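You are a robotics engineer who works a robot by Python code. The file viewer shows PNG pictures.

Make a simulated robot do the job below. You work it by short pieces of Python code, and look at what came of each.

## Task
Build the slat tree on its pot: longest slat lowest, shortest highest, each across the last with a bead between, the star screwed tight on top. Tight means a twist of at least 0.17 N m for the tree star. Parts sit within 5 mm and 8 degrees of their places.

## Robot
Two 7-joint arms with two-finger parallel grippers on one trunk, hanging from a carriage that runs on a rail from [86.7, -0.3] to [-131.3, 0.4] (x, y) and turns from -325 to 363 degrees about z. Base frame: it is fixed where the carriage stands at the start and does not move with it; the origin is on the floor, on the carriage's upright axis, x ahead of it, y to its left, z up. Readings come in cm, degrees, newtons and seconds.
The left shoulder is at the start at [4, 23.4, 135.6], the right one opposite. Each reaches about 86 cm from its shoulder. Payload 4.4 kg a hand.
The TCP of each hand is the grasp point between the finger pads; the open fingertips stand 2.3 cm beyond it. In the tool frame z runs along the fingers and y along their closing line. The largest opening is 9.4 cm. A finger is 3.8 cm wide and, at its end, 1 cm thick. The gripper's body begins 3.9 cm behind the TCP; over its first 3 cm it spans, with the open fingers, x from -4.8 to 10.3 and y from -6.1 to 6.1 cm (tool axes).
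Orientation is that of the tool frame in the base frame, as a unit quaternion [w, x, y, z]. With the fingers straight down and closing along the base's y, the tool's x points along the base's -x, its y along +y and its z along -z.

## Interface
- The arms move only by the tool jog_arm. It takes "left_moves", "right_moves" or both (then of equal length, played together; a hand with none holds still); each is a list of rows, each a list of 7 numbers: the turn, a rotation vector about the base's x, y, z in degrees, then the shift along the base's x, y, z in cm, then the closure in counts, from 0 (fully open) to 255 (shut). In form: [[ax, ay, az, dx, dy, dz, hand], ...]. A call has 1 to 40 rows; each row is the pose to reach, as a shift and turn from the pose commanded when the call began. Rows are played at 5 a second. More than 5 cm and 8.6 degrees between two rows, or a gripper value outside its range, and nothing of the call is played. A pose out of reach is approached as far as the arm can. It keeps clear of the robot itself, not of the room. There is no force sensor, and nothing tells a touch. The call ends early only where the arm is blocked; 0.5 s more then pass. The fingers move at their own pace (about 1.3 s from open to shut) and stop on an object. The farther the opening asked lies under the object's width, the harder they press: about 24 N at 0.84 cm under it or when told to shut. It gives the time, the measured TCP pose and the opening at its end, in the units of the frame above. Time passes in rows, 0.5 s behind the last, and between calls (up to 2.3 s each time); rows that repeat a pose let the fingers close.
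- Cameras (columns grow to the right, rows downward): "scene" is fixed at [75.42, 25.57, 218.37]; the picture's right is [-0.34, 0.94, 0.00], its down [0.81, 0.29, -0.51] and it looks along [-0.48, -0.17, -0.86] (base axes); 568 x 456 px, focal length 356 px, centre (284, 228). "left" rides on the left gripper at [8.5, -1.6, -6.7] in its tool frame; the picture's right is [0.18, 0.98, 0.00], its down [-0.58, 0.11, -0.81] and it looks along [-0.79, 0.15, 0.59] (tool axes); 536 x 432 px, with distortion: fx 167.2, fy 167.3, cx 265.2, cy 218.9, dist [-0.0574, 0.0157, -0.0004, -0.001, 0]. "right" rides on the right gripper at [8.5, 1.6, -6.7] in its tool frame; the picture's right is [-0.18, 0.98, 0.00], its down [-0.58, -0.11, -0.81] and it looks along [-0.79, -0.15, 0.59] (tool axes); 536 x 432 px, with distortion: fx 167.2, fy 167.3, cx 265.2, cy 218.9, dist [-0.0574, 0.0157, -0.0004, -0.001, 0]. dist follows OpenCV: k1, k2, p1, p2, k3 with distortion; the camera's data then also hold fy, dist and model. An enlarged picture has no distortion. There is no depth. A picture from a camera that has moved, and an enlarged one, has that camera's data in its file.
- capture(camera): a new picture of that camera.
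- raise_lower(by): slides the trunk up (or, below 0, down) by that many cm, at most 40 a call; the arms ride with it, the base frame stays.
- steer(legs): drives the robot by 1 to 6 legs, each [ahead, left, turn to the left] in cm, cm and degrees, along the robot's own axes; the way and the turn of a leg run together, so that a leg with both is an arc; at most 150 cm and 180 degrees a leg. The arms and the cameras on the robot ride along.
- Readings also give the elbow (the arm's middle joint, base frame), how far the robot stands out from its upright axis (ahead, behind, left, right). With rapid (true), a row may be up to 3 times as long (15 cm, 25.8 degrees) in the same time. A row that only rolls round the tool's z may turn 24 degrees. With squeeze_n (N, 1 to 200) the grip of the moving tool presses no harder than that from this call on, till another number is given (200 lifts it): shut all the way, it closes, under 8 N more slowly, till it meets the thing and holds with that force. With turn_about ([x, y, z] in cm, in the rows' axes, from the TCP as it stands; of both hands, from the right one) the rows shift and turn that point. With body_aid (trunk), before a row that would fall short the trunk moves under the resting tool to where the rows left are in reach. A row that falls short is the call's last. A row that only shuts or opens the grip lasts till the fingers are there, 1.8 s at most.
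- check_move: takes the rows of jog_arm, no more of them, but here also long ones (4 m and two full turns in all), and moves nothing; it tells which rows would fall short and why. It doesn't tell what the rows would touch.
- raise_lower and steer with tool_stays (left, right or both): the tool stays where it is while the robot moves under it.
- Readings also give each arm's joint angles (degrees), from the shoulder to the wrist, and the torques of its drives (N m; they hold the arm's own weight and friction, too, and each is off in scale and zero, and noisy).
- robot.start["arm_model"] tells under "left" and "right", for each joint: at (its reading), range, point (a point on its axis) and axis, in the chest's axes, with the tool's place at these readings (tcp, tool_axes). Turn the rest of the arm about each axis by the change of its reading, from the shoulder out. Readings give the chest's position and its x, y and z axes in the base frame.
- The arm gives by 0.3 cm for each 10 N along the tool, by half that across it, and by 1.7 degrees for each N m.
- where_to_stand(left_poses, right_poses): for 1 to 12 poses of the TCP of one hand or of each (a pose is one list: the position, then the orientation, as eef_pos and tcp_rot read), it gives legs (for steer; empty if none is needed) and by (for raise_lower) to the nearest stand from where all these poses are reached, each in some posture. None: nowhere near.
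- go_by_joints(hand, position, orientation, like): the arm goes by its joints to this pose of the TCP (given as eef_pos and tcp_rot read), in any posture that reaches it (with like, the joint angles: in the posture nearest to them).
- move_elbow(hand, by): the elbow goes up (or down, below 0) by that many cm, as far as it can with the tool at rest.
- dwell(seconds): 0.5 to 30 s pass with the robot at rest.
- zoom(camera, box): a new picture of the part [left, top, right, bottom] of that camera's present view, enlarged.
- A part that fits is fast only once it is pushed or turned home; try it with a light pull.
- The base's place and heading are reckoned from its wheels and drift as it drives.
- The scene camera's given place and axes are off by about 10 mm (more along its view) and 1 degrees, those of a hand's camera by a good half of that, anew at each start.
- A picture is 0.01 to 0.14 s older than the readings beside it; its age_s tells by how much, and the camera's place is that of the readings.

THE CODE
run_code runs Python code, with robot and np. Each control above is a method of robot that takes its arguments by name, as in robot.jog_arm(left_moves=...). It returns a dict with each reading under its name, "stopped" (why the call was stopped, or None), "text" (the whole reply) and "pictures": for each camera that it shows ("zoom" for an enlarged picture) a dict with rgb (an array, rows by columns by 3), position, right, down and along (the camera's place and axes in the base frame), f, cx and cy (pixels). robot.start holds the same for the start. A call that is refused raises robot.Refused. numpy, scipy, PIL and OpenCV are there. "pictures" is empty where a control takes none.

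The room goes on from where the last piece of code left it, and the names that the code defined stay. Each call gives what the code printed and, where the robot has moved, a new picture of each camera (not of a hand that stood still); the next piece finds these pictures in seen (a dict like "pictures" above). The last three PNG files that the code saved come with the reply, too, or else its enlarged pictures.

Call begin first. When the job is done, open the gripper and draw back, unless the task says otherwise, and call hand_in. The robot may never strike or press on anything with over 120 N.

Request:
begin()

```text
The code runs in /workdir/runs/start0.
t: 0.0
left_eef_pos: [31.35, 41.15, 113.42]
left_tcp_rot: [0.0, 0.001, 1.0, -0.001]
left_finger_gap: 9.39
left_joint angles: [-12.8, 72.3, 11.5, 134.5, 76.3, -100.6, 39.5]
left_joint torques: [6.7, 19.27, 4.72, 2.53, 0.1, 0.16, -0.1]
left_elbow: [4.35, 58.93, 124.51]
right_eef_pos: [59.13, 3.5, 122.9]
right_tcp_rot: [0.001, -0.001, 1.0, 0.0]
right_finger_gap: 9.39
right_joint angles: [82.6, 3.7, -70.7, 68.4, -104.2, 104.5, -118.4]
right_joint torques: [21.42, -0.19, 9.07, 1.34, 0.02, 0.2, 0.13]
right_elbow: [41.3, -23.07, 131.62]
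trunk travel left (down, up): [-57.3, 19.7]
robot x, y, heading: [-0.1, -0.19, 0.1]
stands out: [64.3, 9.4, 67.4, 30.8]
chest position: [0.04, -0.09, 135.62]
chest axes: [[1.0, 0.0, 0.0], [0.0, 1.0, 0.0], [0.0, 0.0, 1.0]]
at 0 s; pictures: scene, right, left
```

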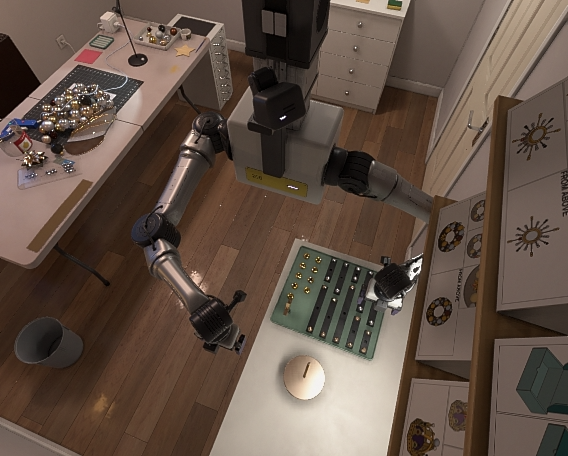

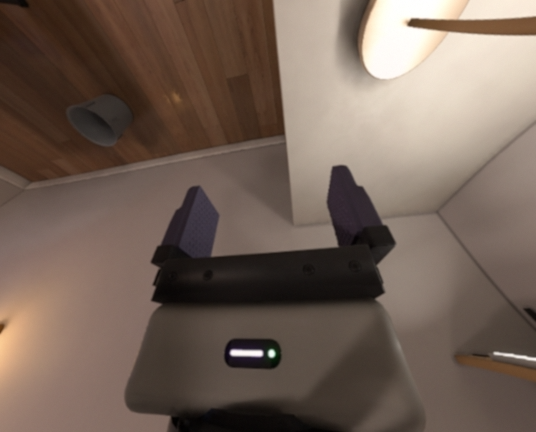

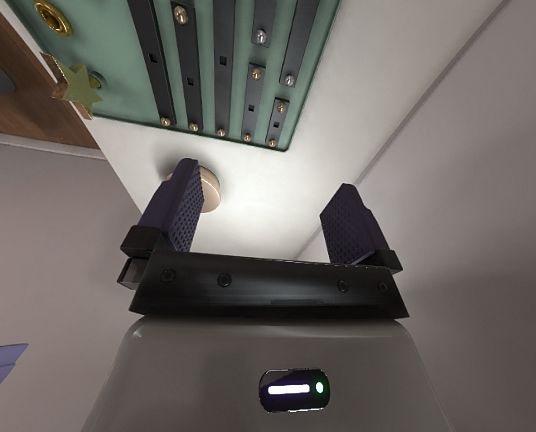

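```python
print(robot.start.keys())
print(robot.start["arm_model"])
for k,v in robot.start['pictures'].items():
    print(k,{a:b for a,b in v.items() if a!='rgb'})
z1=robot.zoom(camera='scene',box=[260,230,400,370])
z2=robot.zoom(camera='scene',box=[265,335,345,415])
z3=robot.zoom(camera='left',box=[0,0,360,240])
```

```text
dict_keys(['stopped', 'text', 't', 'left_eef_pos', 'left_tcp_rot', 'left_finger_gap', 'left_joint angles', 'left_joint torques', 'left_elbow', 'right_eef_pos', 'right_tcp_rot', 'right_finger_gap', 'right_joint angles', 'right_joint torques', 'right_elbow', 'trunk travel left (down, up)', 'robot x, y, heading', 'stands out', 'chest position', 'chest axes', 'pictures', 'arm_model'])
{'left': {'at': [-12.82, 72.34, 11.51, 134.52, 76.27, -100.64, 39.48], 'range': [[-66.0, 170.0], [-23.0, 147.0], [-147.0, 147.0], [2.0, 144.0], [-164.0, 164.0], [-115.0, 115.0], [-172.0, 172.0]], 'point': [[4.0, 16.14, 0.0], [4.0, 23.44, 0.0], [3.24, 34.14, -3.32], [4.6, 59.31, -11.17], [14.54, 55.06, -9.98], [31.33, 41.23, -5.9], [31.33, 41.23, -11.4]], 'axis': [[0.0, -1.0, 0.0], [0.9751, 0.0, -0.2219], [0.0673, -0.9529, 0.2958], [-0.0127, -0.2972, -0.9547], [-0.7586, 0.6249, -0.1845], [-0.6358, -0.7718, 0.0001], [0.0001, 0.0, 1.0]], 'slides': [False, False, False, False, False, False, False], 'tcp': [31.33, 41.23, -22.1], 'tool_axes': [[-1.0, 0.0001, 0.0001], [0.0001, 1.0, 0.0], [-0.0001, 0.0, -1.0]]}, 'right': {'at': [82.61, 3.7, -70.67, 68.41, -104.19, 104.51, -118.37], 'range': [[-66.0, 170.0], [-23.0, 147.0], [-147.0, 147.0], [2.0, 144.0], [-164.0, 164.0], [-115.0, 115.0], [-172.0, 172.0]], 'point': [[4.0, -16.14, 0.0], [4.0, -23.43, 0.0], [15.12, -24.16, -1.44], [41.38, -22.91, -3.8], [48.93, -15.31, -1.93], [59.12, 3.55, 3.62], [59.12, 3.55, -1.88]], 'axis': [[0.0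, -1.0, 0.0], [-0.1286, 0.0, -0.9917], [0.9896, -0.0646, -0.1283], [0.1001, -0.3303, 0.9385], [0.46, 0.8518, 0.2507], [-0.8799, 0.4752, -0.0001], [0.0001, 0.0, -1.0]], 'slides': [False, False, False, False, False, False, False], 'tcp': [59.12, 3.55, -12.58], 'tool_axes': [[-1.0, 0.0001, -0.0001], [0.0001, 1.0, 0.0], [0.0001, 0.0, -1.0]]}}
scene {'position': array([ 75.42,  25.57, 218.37]), 'right': array([-0.3401,  0.9404,  0.    ]), 'down': array([ 0.8073,  0.2919, -0.5129]), 'along': array([-0.4823, -0.1744, -0.8585]), 'f': 356.5, 'cx': 284.0, 'cy': 228.0, 'age_s': 0.049}
right {'position': array([ 50.56,   4.97, 129.8 ]), 'right': array([1.842e-01, 9.829e-01, 8.000e-04]), 'down': array([ 0.5808, -0.1095,  0.8067]), 'along': array([ 0.793 , -0.1481, -0.591 ]), 'f': 167.2, 'cx': 265.2, 'cy': 218.9, 'fy': 167.3, 'dist': array([-0.0574,  0.0157, -0.0004, -0.001 ,  0.    ]), 'model': 'radial', 'age_s': 0.045}
left {'position': array([ 22.77,  39.67, 120.35]), 'right': array([-1.824e-01,  9.832e-01,  7.000e-04]), 'down': array([0.5829, 0.1075, 0.8054]), 'along': array([ 0.7918,  0.1473, -0.5927]), 'f': 167.2, 'cx': 265.2, 'cy': 218.9, 'fy': 167.3, 'dist': array([-0.0574,  0.0157, -0.0004, -0.001 ,  0.    ]), 'model': 'radial', 'age_s': 0.024}
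at 0 s; pictures: 002_zoom.png, 003_zoom.png, 004_zoom.png
```

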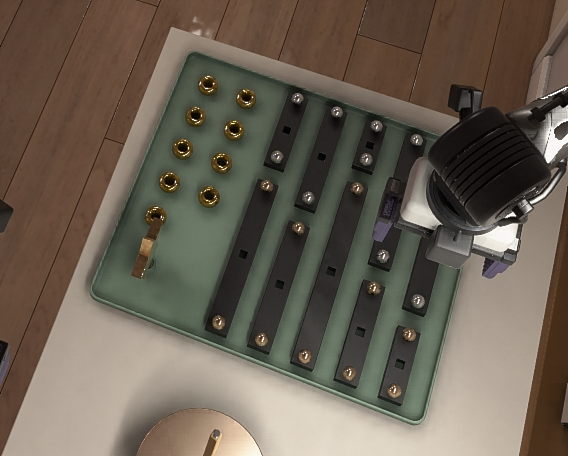

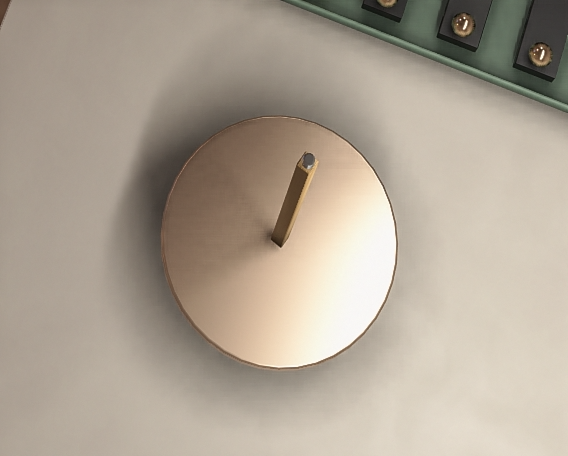

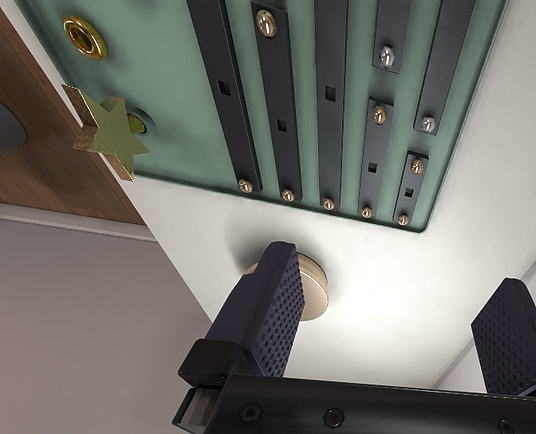

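```python
z1=robot.zoom(camera='scene',box=[380,80,568,456])
z2=robot.zoom(camera='scene',box=[270,240,340,330])
z3=robot.zoom(camera='right',box=[336,0,536,160])
```

```text
at 0 s; pictures: 005_zoom.png, 006_zoom.png, 007_zoom.png
```

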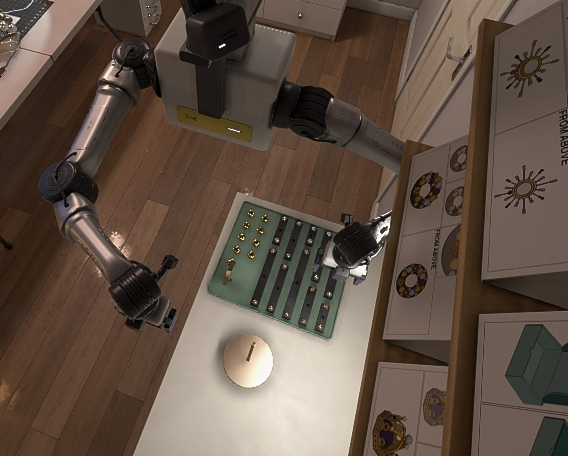

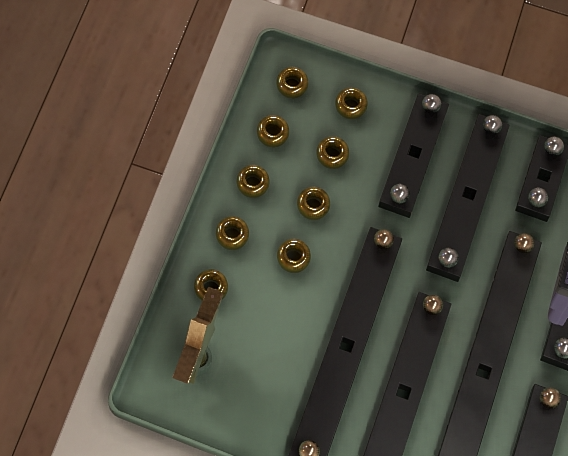

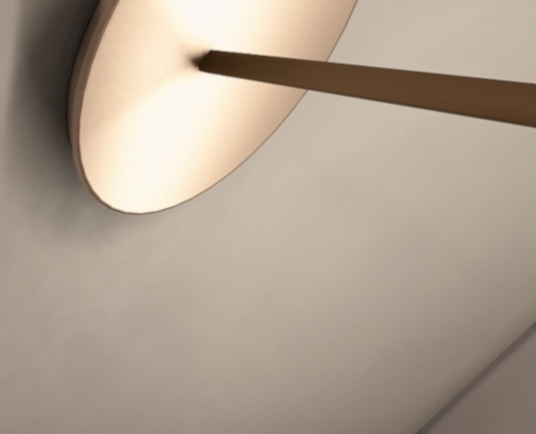

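```python
import cv2, time
from PIL import Image, ImageDraw
from scipy.spatial.transform import Rotation as Rot
from scipy.optimize import least_squares
np.set_printoptions(precision=2,suppress=True,linewidth=160)
def Kmat(p): return np.array([[p['f'],0,p['cx']],[0,p.get('fy',p['f']),p['cy']],[0,0,1.]])
def Rc(p): return np.array([p['right'],p['down'],p['along']]).T
def ray(p,uv):
    uv=np.array(uv,float)
    if p.get('dist') is not None and np.any(p['dist']):
        x=cv2.undistortPointsIter(uv.reshape(1,1,2),Kmat(p),np.array(p['dist'],float),None,None,(3,100,1e-9)).ravel()
    else:
        x=np.array([(uv[0]-p['cx'])/p['f'],(uv[1]-p['cy'])/p.get('fy',p['f'])])
    d=Rc(p)@np.array([x[0],x[1],1]); return np.array(p['position'],float),d/np.linalg.norm(d)
def proj(p,X):
    X=np.atleast_2d(np.array(X,float)); c=(X-p['position'])@Rc(p)
    x=c[:,0]/c[:,2]; y=c[:,1]/c[:,2]
    if p.get('dist') is not None:
        k1,k2,p1,p2,k3=p['dist']; r2=x*x+y*y; s=1+k1*r2+k2*r2*r2+k3*r2**3
        x,y=x*s+2*p1*x*y+p2*(r2+2*x*x), y*s+p1*(r2+2*y*y)+2*p2*x*y
    return np.stack([p['f']*x+p['cx'],p.get('fy',p['f'])*y+p['cy']],1).squeeze()
def onz(p,uv,z):
    o,d=ray(p,uv); return o+d*(z-o[2])/d[2]
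def tri(obs):
    A=np.zeros((3,3));b=np.zeros(3);rs=[]
    for p,uv in obs:
        o,d=ray(p,uv);M=np.eye(3)-np.outer(d,d);A+=M;b+=M@o;rs.append((o,M))
    X=np.linalg.solve(A,b); return X,np.array([np.linalg.norm(M@(X-o)) for o,M in rs])
S0=robot.start['pictures']
print(z2['pictures'].keys(), {a:b for a,b in z2['pictures']['zoom'].items() if a!='rgb'})
print('rod base',tri([(S0['scene'],(304.3,376.8)),(S0['right'],(411,23))]))
print('tray corner',tri([(S0['scene'],(371,361)),(S0['left'],(286,151))]))
print('hole',tri([(S0['scene'],(320,308.5)),(S0['left'],(154,58))]))
print('hole',tri([(S0['scene'],(368,342)),(S0['left'],(275,126))]))
print('star',tri([(S0['scene'],(289,306)),(S0['left'],(78,85))]))
```

```text
dict_keys(['zoom']) {'position': array([ 75.42,  25.57, 218.37]), 'right': array([-0.34,  0.94,  0.  ]), 'down': array([ 0.81,  0.29, -0.51]), 'along': array([-0.48, -0.17, -0.86]), 'f': 1806.5, 'cx': 177.6, 'cy': -60.8, 'age_s': 0.049}
rod base (array([56.25, 25.65, 93.1 ]), array([0.07, 0.07]))
tray corner (array([42.14, 47.05, 86.63]), array([0.9, 0.9]))
hole (array([30.48, 23.98, 86.81]), array([0.3, 0.3]))
hole (array([36.65, 43.81, 88.13]), array([0.34, 0.34]))
star (array([34.79, 13.05, 90.07]), array([0.5, 0.5]))
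at 0 s; pictures: none, as the robot has not moved
```

```python
L=S0['left'];Rr=S0['right'];Sc=S0['scene']
for uv in [(500,8),(400,125),(300,250)]: print('wall/table',onz(L,uv,85.5))
for uv in [(10,10),(60,70),(130,210)]: print('front edge',onz(L,uv,85.5))
for uv in [(275,5),(292,224),(437,211),(535,125)]: print('R table',onz(Rr,uv,85.5))
for uv in [(296,238),(210,455),(390,455),(422,270)]: print('S table',onz(Sc,uv,85.5))
for uv in [(435,197),(390,450),(498,97),(470,450)]:
    for z in (130,140,150,160,170,180): print('shelf',uv,onz(Sc,uv,z))
print('shelf end from right cam', ray(Rr,(456,358)), ray(Rr,(535,375)))
Image.fromarray(Sc['rgb']).resize((1136,912),Image.LANCZOS).save('a.png')
```

```text
wall/table [18.36 70.01 85.5 ]
wall/table [32.45 69.61 85.5 ]
wall/table [90.77 69.09 85.5 ]
front edge [30.41  7.49 85.5 ]
front edge [35.35  8.24 85.5 ]
front edge [72.65  2.59 85.5 ]
R table [51.15  6.61 85.5 ]
R table [116.31   5.47  85.5 ]
R table [118.34  69.62  85.5 ]
R table [82.66 70.15 85.5 ]
S table [ 3.71  5.09 85.5 ]
S table [86.89  4.97 85.5 ]
S table [67.64 58.21 85.5 ]
S table [ 0.4  57.96 85.5 ]
shelf (435, 197) [ -0.21  47.13 130.  ]
shelf (435, 197) [  8.35  44.69 140.  ]
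shelf (435, 197) [ 16.91  42.25 150.  ]
shelf (435, 197) [ 25.47  39.81 160.  ]
shelf (435, 197) [ 34.02  37.37 170.  ]
shelf (435, 197) [ 42.58  34.93 180.  ]
shelf (390, 450) [ 69.37  47.1  130.  ]
shelf (390, 450) [ 70.05  44.66 140.  ]
shelf (390, 450) [ 70.74  42.23 150.  ]
shelf (390, 450) [ 71.42  39.79 160.  ]
shelf (390, 450) [ 72.11  37.36 170.  ]
shelf (390, 450) [ 72.79  34.92 180.  ]
shelf (498, 97) [-54.24  62.87 130.  ]
shelf (498, 97) [-39.57  58.65 140.  ]
shelf (498, 97) [-24.9   54.43 150.  ]
shelf (498, 97) [-10.22  50.21 160.  ]
shelf (498, 97) [  4.45  45.99 170.  ]
shelf (498, 97) [ 19.12  41.77 180.  ]
shelf (470, 450) [ 63.64  62.93 130.  ]
shelf (470, 450) [ 64.97  58.7  140.  ]
shelf (470, 450) [ 66.31  54.48 150.  ]
shelf (470, 450) [ 67.64  50.25 160.  ]
shelf (470, 450) [ 68.97  46.02 170.  ]
shelf (470, 450) [ 70.31  41.79 180.  ]
shelf end from right cam (array([ 50.56,   4.97, 129.8 ]), array([0.85, 0.52, 0.07])) (array([ 50.56,   4.97, 129.8 ]), array([0.77, 0.63, 0.08]))
at 0 s; pictures: a.png
```

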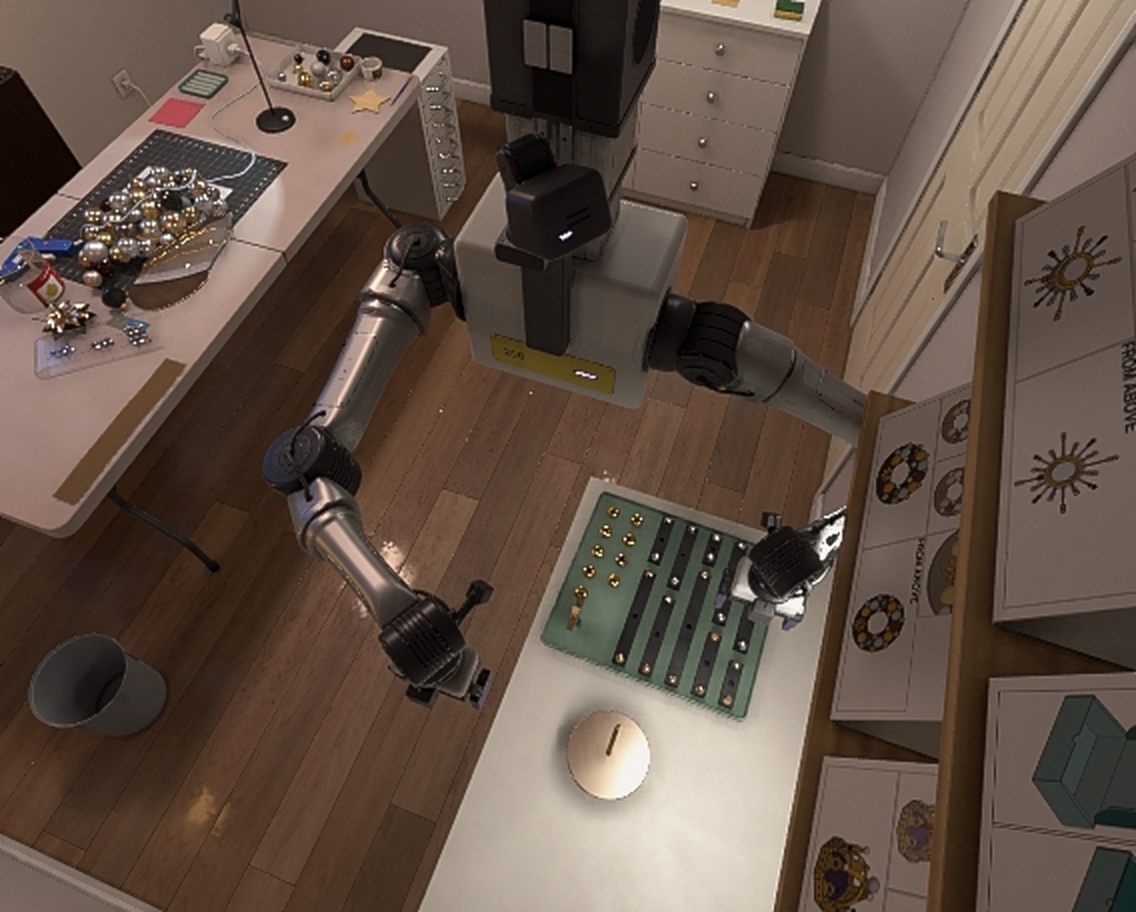

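```python
z=robot.zoom(camera='right',box=[416,290,536,400])['pictures']['zoom']
print({a:b for a,b in z.items() if a!='rgb'})
zs=z
```

```text
{'position': array([ 50.56,   4.97, 129.8 ]), 'right': array([0.18, 0.98, 0.  ]), 'down': array([ 0.58, -0.11,  0.81]), 'along': array([ 0.79, -0.15, -0.59]), 'f': 617.4, 'cx': -516.0, 'cy': -272.5, 'age_s': 0.045}
at 0 s; pictures: 008_zoom.png
```

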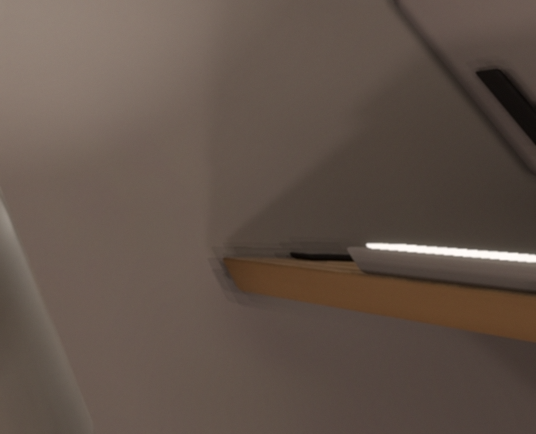

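```python
def ony(p,uv,y):
    o,d=ray(p,uv); return o+d*(y-o[1])/d[1]
def onx(p,uv,x):
    o,d=ray(p,uv); return o+d*(x-o[0])/d[0]
for uv in [(222,258),(240,290),(535,295),(535,340)]: print(ony(zs,uv,45.5))
print('lamp',ony(zs,(535,252),50),ony(zs,(368,243),50))
def q2R(q): return Rot.from_quat([q[1],q[2],q[3],q[0]]).as_matrix()
def R2q(R):
    q=Rot.from_matrix(R).as_quat(); return [float(q[3]),float(q[0]),float(q[1]),float(q[2])]
RD=np.diag([-1.,1,-1])
def Rz(a): return Rot.from_euler('z',a,degrees=True).as_matrix()
def Ry(a): return Rot.from_euler('y',a,degrees=True).as_matrix()
def Rx(a): return Rot.from_euler('x',a,degrees=True).as_matrix()
def ori(yaw,tilt=0,roll=0):
    # yaw: heading in which the camera looks; tilt>0: fingers point back toward the camera side (camera looks more downward)
    return Rz(yaw)@Ry(tilt)@Rx(roll)@RD
last=robot.start
CMD={}
def sync(r=None,hands=('left','right')):
    r=r or last
    for h in hands:
        g=CMD[h][2] if h in CMD else 0
        CMD[h]=[np.array(r[h+'_eef_pos'],float),q2R(r[h+'_tcp_rot']),g]
sync()
def meas(h,r=None):
    r=r or last; return np.array(r[h+'_eef_pos'],float),q2R(r[h+'_tcp_rot'])
def rows_for(h,wps,step=3.0,astep=7.0):
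    p0,R0,g0=CMD[h]; p,R,g=p0,R0,g0; out=[]
    for w in wps:
        p1=p if w.get('p') is None else np.array(w['p'],float); R1=R if w.get('R') is None else w['R']; g1=w.get('g',g)
        rv=Rot.from_matrix(R1@R.T).as_rotvec()
        n=max(1,int(np.ceil(np.linalg.norm(p1-p)/w.get('step',step)-1e-6)),int(np.ceil(np.degrees(np.linalg.norm(rv))/w.get('astep',astep)-1e-6)))
        for i in range(1,n+1):
            out.append((p+(p1-p)*i/n,Rot.from_rotvec(rv*i/n).as_matrix()@R,g1))
        for i in range(w.get('hold',0)): out.append(out[-1])
        p,R,g=p1,R1,g1
    return out
def rel(h,poses):
    p0,R0,_=CMD[h]
    return [[float(v) for v in np.degrees(Rot.from_matrix(R@R0.T).as_rotvec())]+[float(v) for v in (p-p0)]+[int(round(g))] for p,R,g in poses]
def status(h,r=None):
    r=r or last; p,R=meas(h,r)
    print(h,'t',r['t'],'pos',p,'err',p-CMD[h][0],'aerr',np.degrees(Rot.from_matrix(R@CMD[h][1].T).as_rotvec()),'gap',r[h+'_finger_gap'],'elbow',r[h+'_elbow'],'q',r[h+'_joint angles'])
class Stop(Exception): pass
def go(h,wps,step=3.0,astep=7.0,quiet=False,chunk=40,**kw):
    global last
    if isinstance(wps,dict): wps=[wps]
    poses=rows_for(h,wps,step,astep)
    while poses:
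        part,poses=poses[:chunk],poses[chunk:]
        r=robot.jog_arm(**{h+'_moves':rel(h,part)},**kw); last=r
        CMD[h]=[part[-1][0].copy(),part[-1][1].copy(),part[-1][2]]
        p,R=meas(h)
        if r['stopped'] or np.linalg.norm(p-CMD[h][0])>1.0:
            print(r['text']); status(h); sync(r,(h,)); raise Stop(str(r['stopped']))
    if not quiet: status(h)
    return r
def chk(h,wps):
    if isinstance(wps,dict): wps=[wps]
    r=robot.check_move(**{h+'_moves':rel(h,rows_for(h,wps,100,90))}); print(r['text']); return r
chk('left',dict(p=[36,20,110]))
chk('right',dict(p=[45,-20,123]))
```

```text
[116.27  45.5  134.28]
[116.2   45.5  135.95]
[ 97.24  45.5  134.12]
[ 98.71  45.5  135.83]
lamp [100.87  50.   132.81] [110.01  50.   133.03]
every row is in reach
every row is in reach
at 0 s; pictures: scene
```

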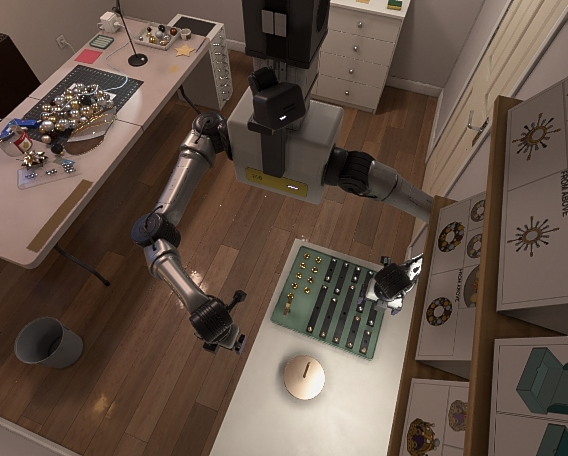

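```python
go('left',dict(p=[32,37,110],R=RD))
go('left',dict(p=[33,31,108]))
go('left',dict(p=[33,25,107]))
print(last['stands out'])
go('right',dict(p=[48,-12,123],R=RD))
```

```text
t: 0.9
left_eef_pos: [31.52, 40.33, 112.81]
left_tcp_rot: [0.0, 0.001, 1.0, -0.001]
left_finger_gap: 9.39
left_joint angles: [-9.7, 74.6, 5.1, 134.9, 75.7, -97.3, 42.0]
left_joint torques: [6.62, 18.63, 4.79, 2.51, 0.12, 0.19, -0.18]
left_elbow: [5.8, 59.57, 125.54]
right_eef_pos: [59.14, 3.49, 122.91]
right_tcp_rot: [0.001, -0.001, 1.0, 0.0]
right_finger_gap: 9.39
right_joint angles: [82.6, 3.7, -70.7, 68.4, -104.2, 104.5, -118.4]
right_joint torques: [21.12, -0.04, 9.19, 1.4, 0.01, 0.15, 0.12]
right_elbow: [41.33, -22.86, 131.87]
left joints allow a turn about the tool's z of: [220.0, -130.0]
trunk travel left (down, up): [-57.4, 19.6]
robot x, y, heading: [-0.1, -0.19, 0.1]
stands out: [64.3, 9.4, 67.7, 30.8]
chest position: [-0.0, -0.06, 135.71]
chest axes: [[1.0, -0.0001, 0.0], [0.0001, 1.0, 0.0], [0.0, 0.0, 1.0]]
stopped in row 2 (left hand): the arm was blocked; the commanded pose is now the measured one
left t 0.9 pos [ 31.52  40.33 112.81] err [-0.48  3.33  2.81] aerr [-0.11 -0.   -0.11] gap 9.39 elbow [5.8, 59.57, 125.54] q [-9.7, 74.6, 5.1, 134.9, 75.7, -97.3, 42.0]
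Traceback (most recent call last):
  File "code7", line 2, in <module>
    go('left',dict(p=[32,37,110],R=RD))
    ~~^^^^^^^^^^^^^^^^^^^^^^^^^^^^^^^^^
  File "code6", line 56, in go
    print(r['text']); status(h); sync(r,(h,)); raise Stop(str(r['stopped']))
                                               ^^^^^^^^^^^^^^^^^^^^^^^^^^^^^
Stop: stopped in row 2 (left hand): the arm was blocked; the commanded pose is now the measured one
at 1 s; pictures: scene, left
```

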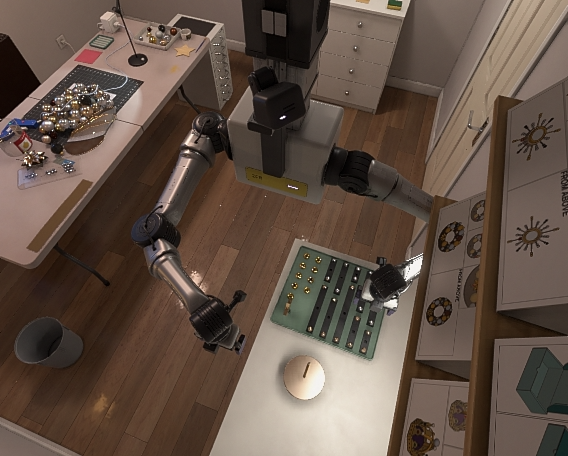

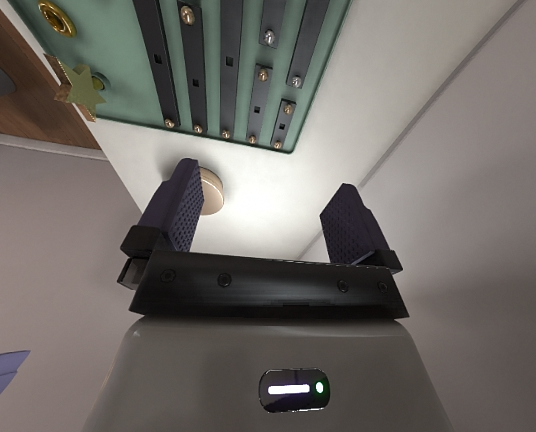

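```python
last=robot.raise_lower(by=-6); print(last['stopped'], last['left_elbow'], last['stands out']); sync()
last=robot.move_elbow(hand='left',by=-5); print(last['text']); sync()
go('right',dict(p=[48,-18,118],R=RD))
print(last['left_elbow'], last['stands out'])
```

```text
None [5.33, 59.87, 119.94] [64.4, 9.4, 67.7, 30.8]
t: 3.0
left_eef_pos: [31.58, 40.27, 106.85]
left_tcp_rot: [0.0, 0.001, 1.0, -0.001]
left_finger_gap: 9.39
left_joint angles: [-7.7, 68.1, 6.9, 134.8, 73.4, -104.2, 39.9]
left_joint torques: [7.61, 19.08, 3.96, 2.84, 0.09, 0.24, -0.03]
left_elbow: [5.12, 58.27, 115.99]
right_eef_pos: [59.08, 3.64, 117.08]
right_tcp_rot: [0.001, -0.001, 1.0, 0.0]
right_finger_gap: 9.39
right_joint angles: [82.7, 3.8, -71.1, 68.4, -103.9, 104.2, -118.3]
right_joint torques: [21.27, 0.29, 9.17, 1.33, 0.02, 0.18, 0.14]
right_elbow: [41.29, -22.79, 126.15]
trunk travel left (down, up): [-51.4, 25.6]
robot x, y, heading: [-0.1, -0.19, 0.1]
stands out: [64.3, 9.4, 66.6, 30.8]
chest position: [-0.02, 0.03, 129.85]
chest axes: [[1.0, 0.0, 0.0], [0.0, 1.0, 0.0001], [0.0, -0.0001, 1.0]]
right t 5.3 pos [ 47.81 -17.98 118.  ] err [-0.19  0.02  0.  ] aerr [ 0.11 -0.11  0.11] gap 9.39 elbow [33.39, -46.39, 128.04] q [85.3, 42.9, -76.5, 112.2, -89.3, 100.8, -111.0]
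[5.3, 58.2, 115.66] [52.8, 9.4, 66.7, 54.0]
at 5 s; pictures: scene, right, left
```

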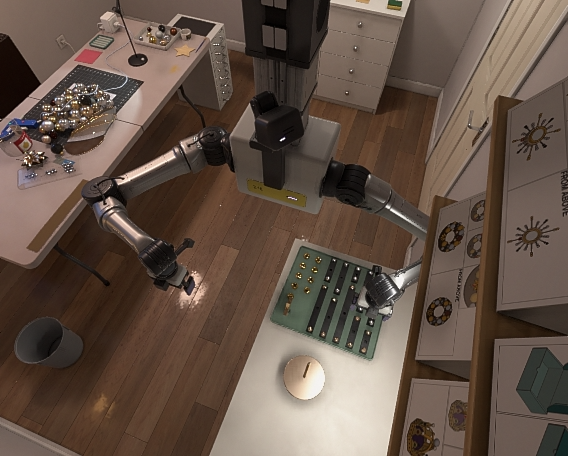

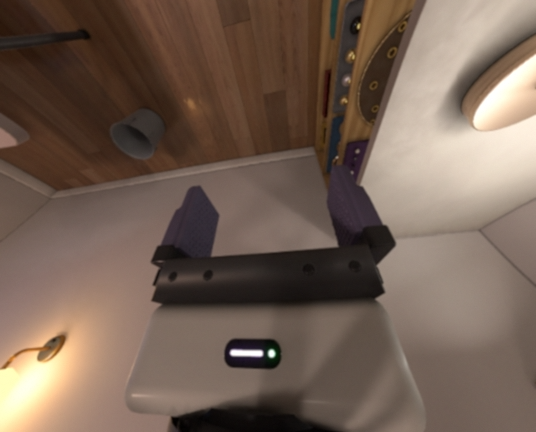

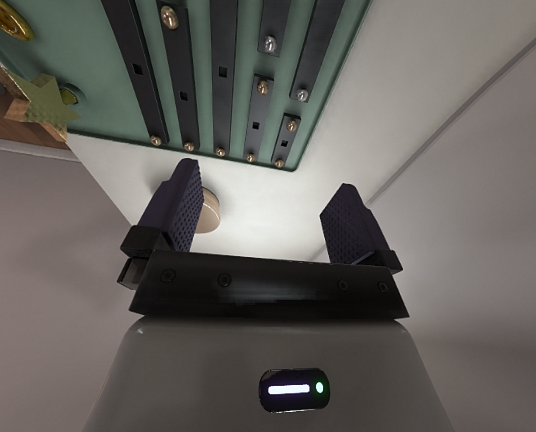

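```python
print('door handle',ony(Sc,(478,128),65), 'casing',ony(Sc,(425,175),68.5))
go('right',dict(p=[42,-20,119]))
last=robot.steer(legs=[[0,0,20]]); print(last['stopped'], last['robot x, y, heading'],last['left_elbow'], last['stands out']); sync()
if not last['stopped']:
    last=robot.steer(legs=[[0,0,25]]); print(last['text']); sync()
```

```text
door handle [-62.54  65.   108.07] casing [-129.79   68.5     0.51]
right t 6.3 pos [ 41.96 -19.95 118.97] err [-0.04  0.05 -0.03] aerr [-0.   -0.11  0.11] gap 9.39 elbow [30.64, -49.86, 128.11] q [85.3, 49.4, -74.3, 124.3, -85.8, 101.6, -105.1]
None [-0.12, -0.12, 20.6] [-15.2, 56.41, 115.9] [46.8, 9.4, 66.7, 57.2]
t: 9.4
left_eef_pos: [-6.35, 50.68, 106.68]
left_tcp_rot: [0.0, -0.385, 0.923, -0.001]
left_finger_gap: 9.39
left_joint angles: [-7.7, 68.2, 6.9, 134.8, 73.5, -104.1, 40.0]
left_joint torques: [7.69, 19.66, 4.29, 2.7, 0.07, 0.03, -0.03]
left_elbow: [-37.69, 44.69, 115.88]
right_eef_pos: [43.87, 15.75, 119.03]
right_tcp_rot: [0.0, -0.385, 0.923, 0.0]
right_finger_gap: 9.39
right_joint angles: [85.3, 49.4, -74.4, 124.2, -85.8, 101.7, -105.2]
right_joint torques: [14.32, 1.73, 9.63, -0.62, -0.04, 0.12, 0.13]
right_elbow: [56.96, -13.46, 128.31]
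trunk travel left (down, up): [-51.4, 25.6]
robot x, y, heading: [-0.05, -0.46, 45.2]
stands out: [46.8, 9.4, 66.6, 57.3]
chest position: [-0.01, 0.02, 129.8]
chest axes: [[0.7039, 0.7103, 0.0001], [-0.7103, 0.7039, -0.0001], [-0.0001, 0.0, 1.0]]
at 9 s; pictures: scene, right, left
```

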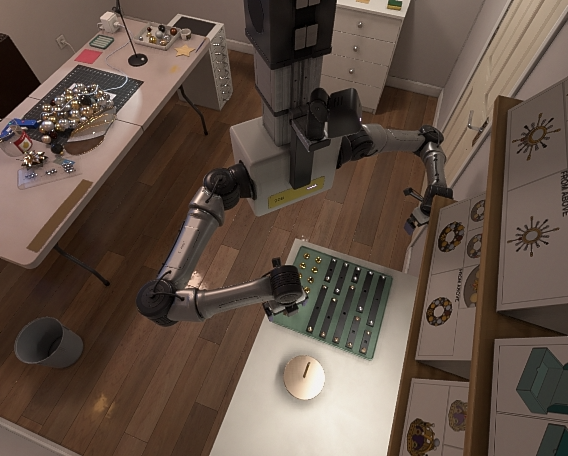

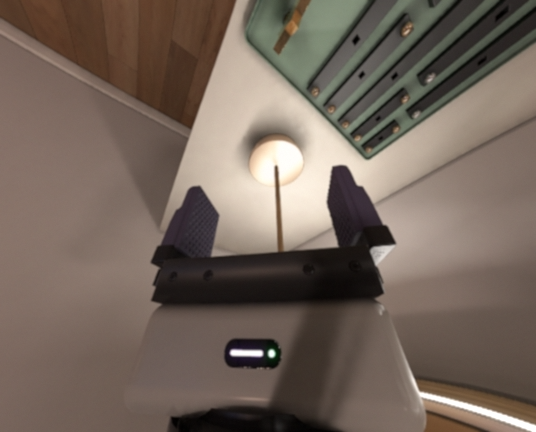

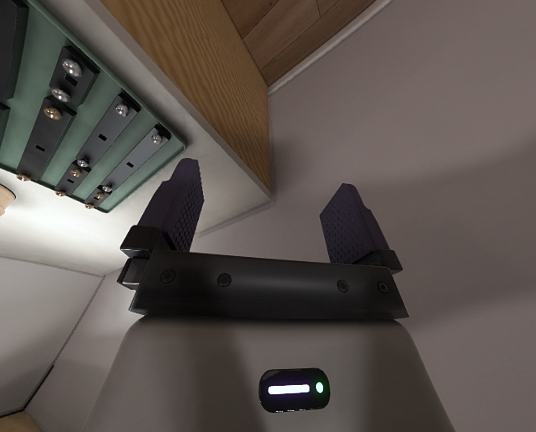

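```python
zp=robot.zoom(camera='scene',box=[265,335,345,415])['pictures']['zoom']
r=seen['right']
X,e=tri([(zp,(280,238)),(r,(276,165))]); print(X,e)
o,d=ray(zp,(308,160))
for z in range(110,135,3): print(o+d*(z-o[2])/d[2])
print(ony(r,(280,250),X[1]))
z=robot.zoom(camera='left',box=[0,150,200,400])
```

```text
[55.62 26.17 91.73] [0.6 0.6]
[ 54.78  25.85 110.  ]
[ 55.35  25.84 113.  ]
[ 55.92  25.83 116.  ]
[ 56.49  25.82 119.  ]
[ 57.07  25.81 122.  ]
[ 57.64  25.81 125.  ]
[ 58.21  25.8  128.  ]
[ 58.78  25.79 131.  ]
[ 59.35  25.78 134.  ]
[ 55.03  26.17 114.05]
at 9 s; pictures: 022_zoom.png, 023_zoom.png
```

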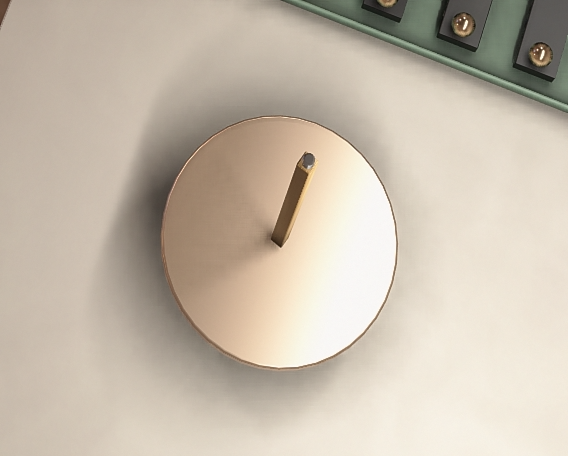

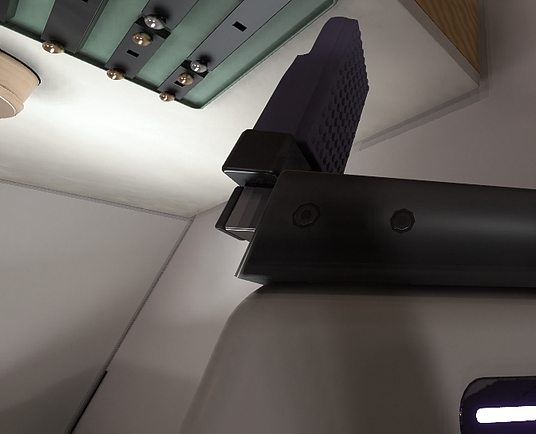

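```python
def cap(cam): return robot.capture(camera=cam)['pictures'][cam]
def zoom(cam,box):
    r=robot.zoom(camera=cam,box=[int(round(b)) for b in box]); p=dict(r['pictures']['zoom'])
    if cam!='scene':
        p['hp'],p['hR']=meas(cam,r if cam+'_eef_pos' in r else None); p['cam']=cam
    return p
def campic(h,r=None):
    p,R=meas(h,r); s=1 if h=='right' else -1
    P0=S0[h]; p0,R0=meas(h,robot.start)
    t=R0.T@(P0['position']-p0); C=R0.T@Rc(P0)
    M=R@C
    return dict(position=p+R@t,right=M[:,0],down=M[:,1],along=M[:,2],f=167.2,fy=167.3,cx=265.2,cy=218.9,dist=P0['dist'])
def zat(cam,X,half=45):
    p=S0['scene'] if cam=='scene' else campic(cam)
    u,v=proj(p,X); W,H=(568,456) if cam=='scene' else (536,432)
    hw,hh=half,half*H/W
    u=min(max(u,hw),W-hw); v=min(max(v,hh),H-hh)
    return zoom(cam,[u-hw,v-hh,u+hw,v+hh])
def save(name,*ims,scale=1):
    ims=[i['rgb'] if isinstance(i,dict) else i for i in ims]
    H=max(i.shape[0] for i in ims)
    im=np.concatenate([np.pad(i,((0,H-i.shape[0]),(0,0),(0,0))) for i in ims],1)
    if scale!=1: im=cv2.resize(im,None,fx=scale,fy=scale,interpolation=cv2.INTER_CUBIC)
    Image.fromarray(im).save(name+'.png')
go('right',dict(p=[44,15.7,127],R=ori(45,0)))
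t0=time.time()
a1=zat('right',[56,26,118]); print(time.time()-t0)
rr=robot.zoom(camera='right',box=[0,0,100,100]); print(rr.keys())
go('right',dict(p=[48,8,126],R=ori(70,-10)))
a2=zat('right',[56,26,118])
save('a',a1,a2)
```

```text
right t 10.4 pos [ 43.91  15.76 127.02] err [-0.09  0.06  0.02] aerr [0.   0.   0.28] gap 9.39 elbow [56.61, -13.43, 134.79] q [99.6, 48.9, -77.7, 120.3, -74.4, 103.4, -106.1]
1.0739023685455322
dict_keys(['stopped', 'text', '4.14 times; it has an f, cx and cy of its own', 'pictures'])
right t 11.7 pos [ 47.96   8.03 125.89] err [-0.04  0.03 -0.11] aerr [-0.05 -0.11 -0.21] gap 9.39 elbow [55.18, -24.76, 132.02] q [94.9, 66.7, -71.9, 129.9, -80.3, 98.3, -140.2]
at 12 s; pictures: scene, right, a.png
```

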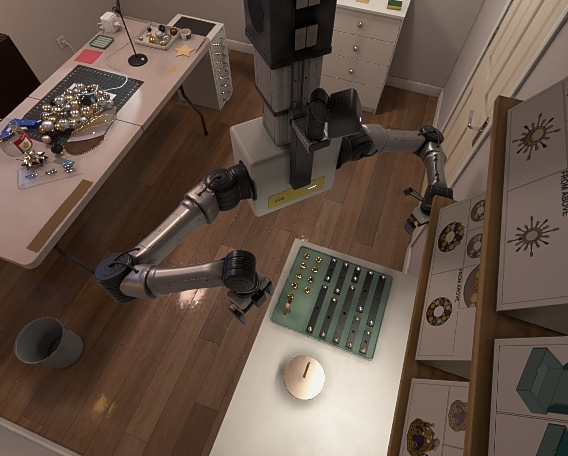

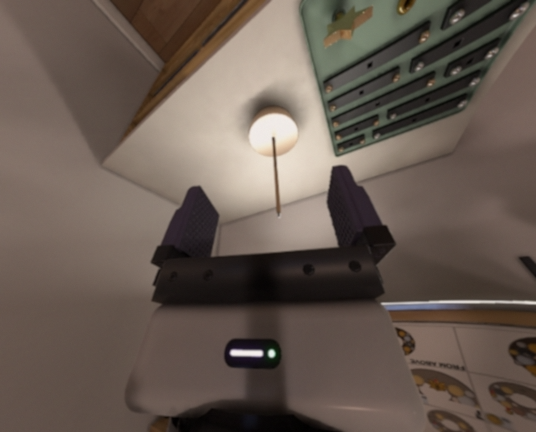

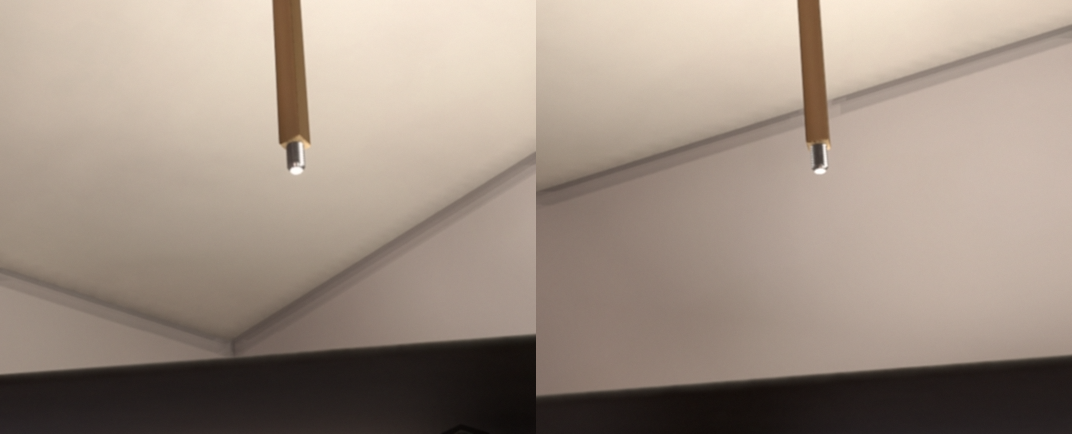

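```python
print(tri([(a1,(296.5,169.5)),(a2,(820.5-536,170))]), tri([(a1,(296.5,169.5)),(a2,(820.5-536,170)),(zp,(308,160))]))
print(a1['f'],a2['f'])
def big(cam,f=600,xr=(-0.8,0.8),yr=(-0.9,0.15)):
    # mosaic of zoom tiles in one pinhole picture
    base=campic(cam); W=int((xr[1]-xr[0])*f); H=int((yr[1]-yr[0])*f); cx=-xr[0]*f; cy=-yr[0]*f
    out=np.zeros((H,W,3),np.uint8); tw,th=536/f*0.9,432/f*0.9
    nx=int(np.ceil((xr[1]-xr[0])/tw)); ny=int(np.ceil((yr[1]-yr[0])/th))
    for i in range(nx):
        for j in range(ny):
            x0=xr[0]+(xr[1]-xr[0])*i/nx; x1=x0+(xr[1]-xr[0])/nx; y0=yr[0]+(yr[1]-yr[0])*j/ny; y1=y0+(yr[1]-yr[0])/ny
            P=np.array([[x,y,1] for x in (x0,x1) for y in (y0,y1)])@Rc(base).T+base['position']
            uv=proj(base,P); b=[max(0,uv[:,0].min()-3),max(0,uv[:,1].min()-3),min(536,uv[:,0].max()+3),min(432,uv[:,1].max()+3)]
            z=zoom(cam,b); s=f/z['f']
            M=np.array([[s,0,cx-s*z['cx']],[0,s,cy-s*z['cy']]])
            w=cv2.warpAffine(z['rgb'],M,(W,H),flags=cv2.INTER_CUBIC)
            u0,u1,v0,v1=[int(round(t)) for t in (x0*f+cx,x1*f+cx,y0*f+cy,y1*f+cy)]
            out[v0:v1,u0:u1]=w[v0:v1,u0:u1]
    p={k:z[k] for k in ('position','right','down','along','hp','hR','cam')}; p.update(rgb=out,f=f,cx=cx,cy=cy); return p
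wp=[dict(p=[36,18,122],R=ori(45,0)),dict(p=[26,22,110],R=ori(45,25))]
chk('right',wp)
```

```text
(array([ 55.46,  26.82, 115.99]), array([0.13, 0.13])) (array([ 55.48,  26.28, 116.17]), array([0.42, 0.31, 0.65]))
983.5 987.0
every row is in reach
at 12 s; pictures: scene
```

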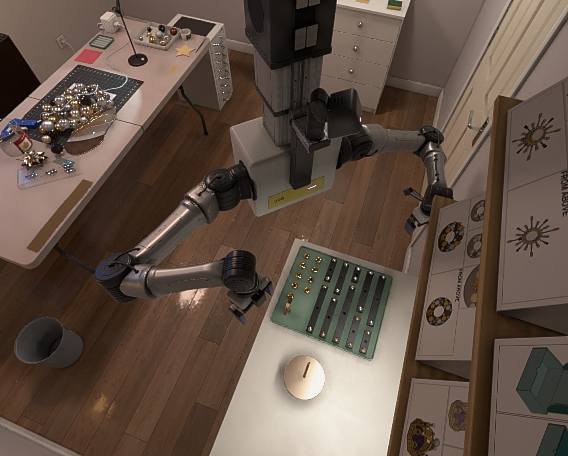

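```python
go('right',wp)
V=[big('right',f=600,xr=(-0.9,0.9),yr=(-1.1,0.2))]
save('a',V[-1])
```

```text
right t 14.6 pos [ 25.79  21.96 110.03] err [-0.21 -0.04  0.03] aerr [-0.34 -0.14  0.01] gap 9.39 elbow [52.56, 2.79, 124.13] q [80.7, 23.5, -88.3, 116.8, -73.5, 90.6, -86.0]
at 15 s; pictures: scene, right, a.png
```

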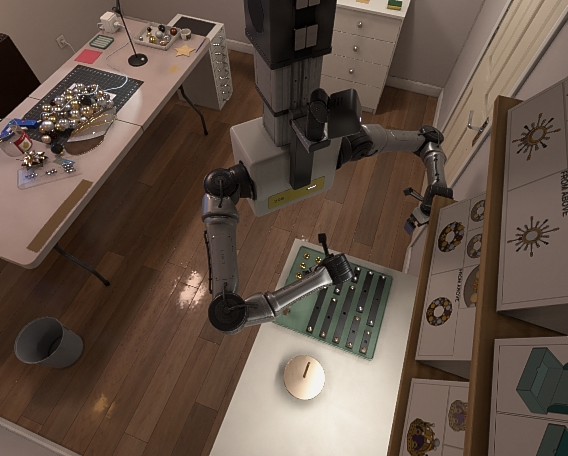

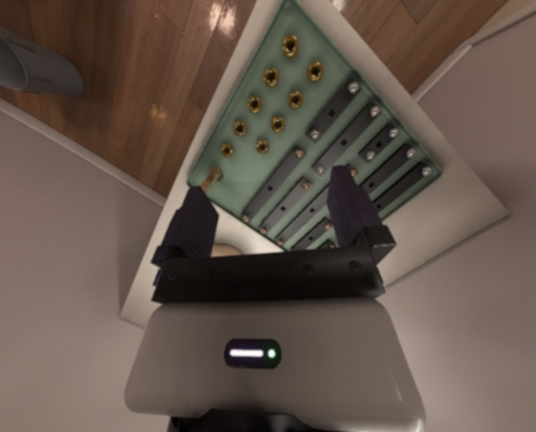

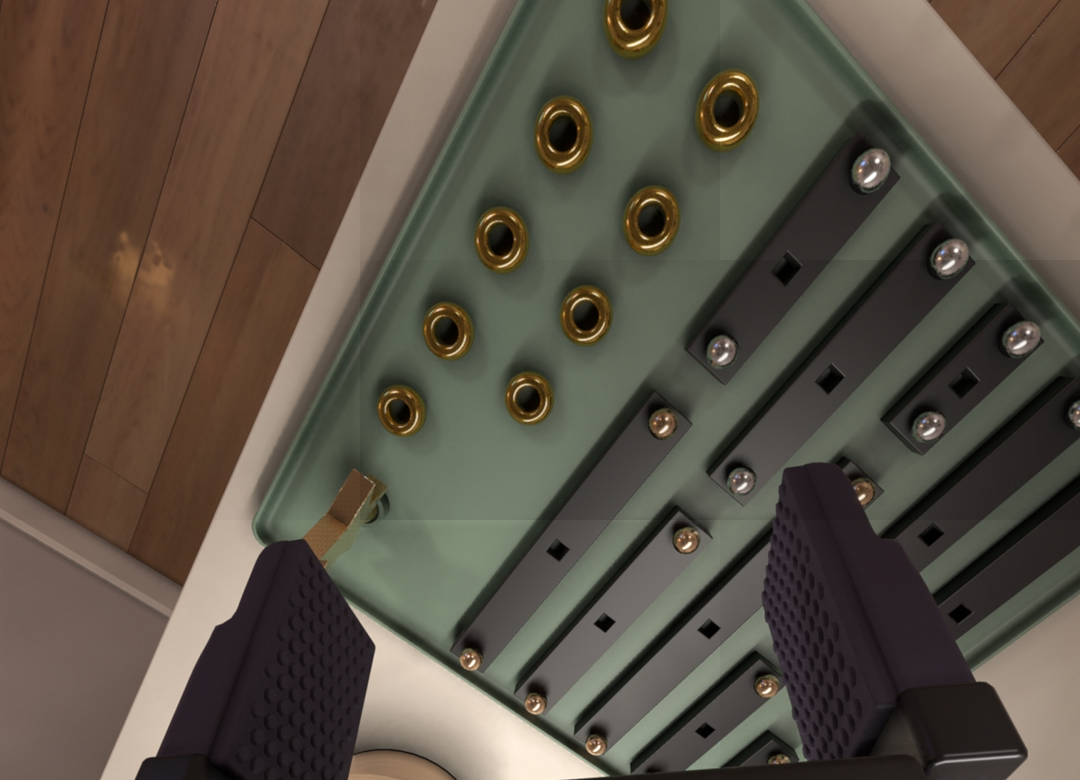

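```python
def ortho(p,x0,x1,y0,y1,z,s):
    # picture: columns = +y, rows = +x
    W=int(round((y1-y0)*s));H=int(round((x1-x0)*s))
    yy,xx=np.meshgrid(y0+(np.arange(W)+0.5)/s,x0+(np.arange(H)+0.5)/s)
    uv=proj(p,np.stack([xx.ravel(),yy.ravel(),np.full(xx.size,z)],1)).reshape(H,W,2).astype(np.float32)
    return cv2.remap(p['rgb'],uv[...,0]-0.5,uv[...,1]-0.5,cv2.INTER_CUBIC)
go('right',dict(p=[31,34,108],R=ori(0,15),hold=2))
V.append(big('right',f=600,xr=(-0.9,0.9),yr=(-1.1,0.2)))
go('right',dict(p=[24,35,108],R=ori(90,15),hold=2))
V.append(big('right',f=600,xr=(-0.9,0.9),yr=(-1.1,0.2)))
save('a',V[-2]);save('b',V[-1])
save('c',ortho(V[0],3,46,5,50,86.8,12),ortho(V[1],3,46,5,50,86.8,12),ortho(V[2],3,46,5,50,86.8,12))
```

```text
right t 16.5 pos [ 30.84  33.93 108.07] err [-0.16 -0.07  0.07] aerr [-0.08  0.29  0.24] gap 9.39 elbow [51.32, 5.73, 124.66] q [81.8, 18.8, -89.7, 98.5, -85.4, 80.2, -56.3]
right t 19.7 pos [ 24.04  35.04 107.84] err [ 0.04  0.04 -0.16] aerr [-0.03  0.08 -0.01] gap 9.39 elbow [44.5, 13.72, 125.91] q [84.0, 2.5, -93.4, 91.6, -85.4, 97.1, -134.9]
at 20 s; pictures: scene, right, a.png, b.png, c.png
```

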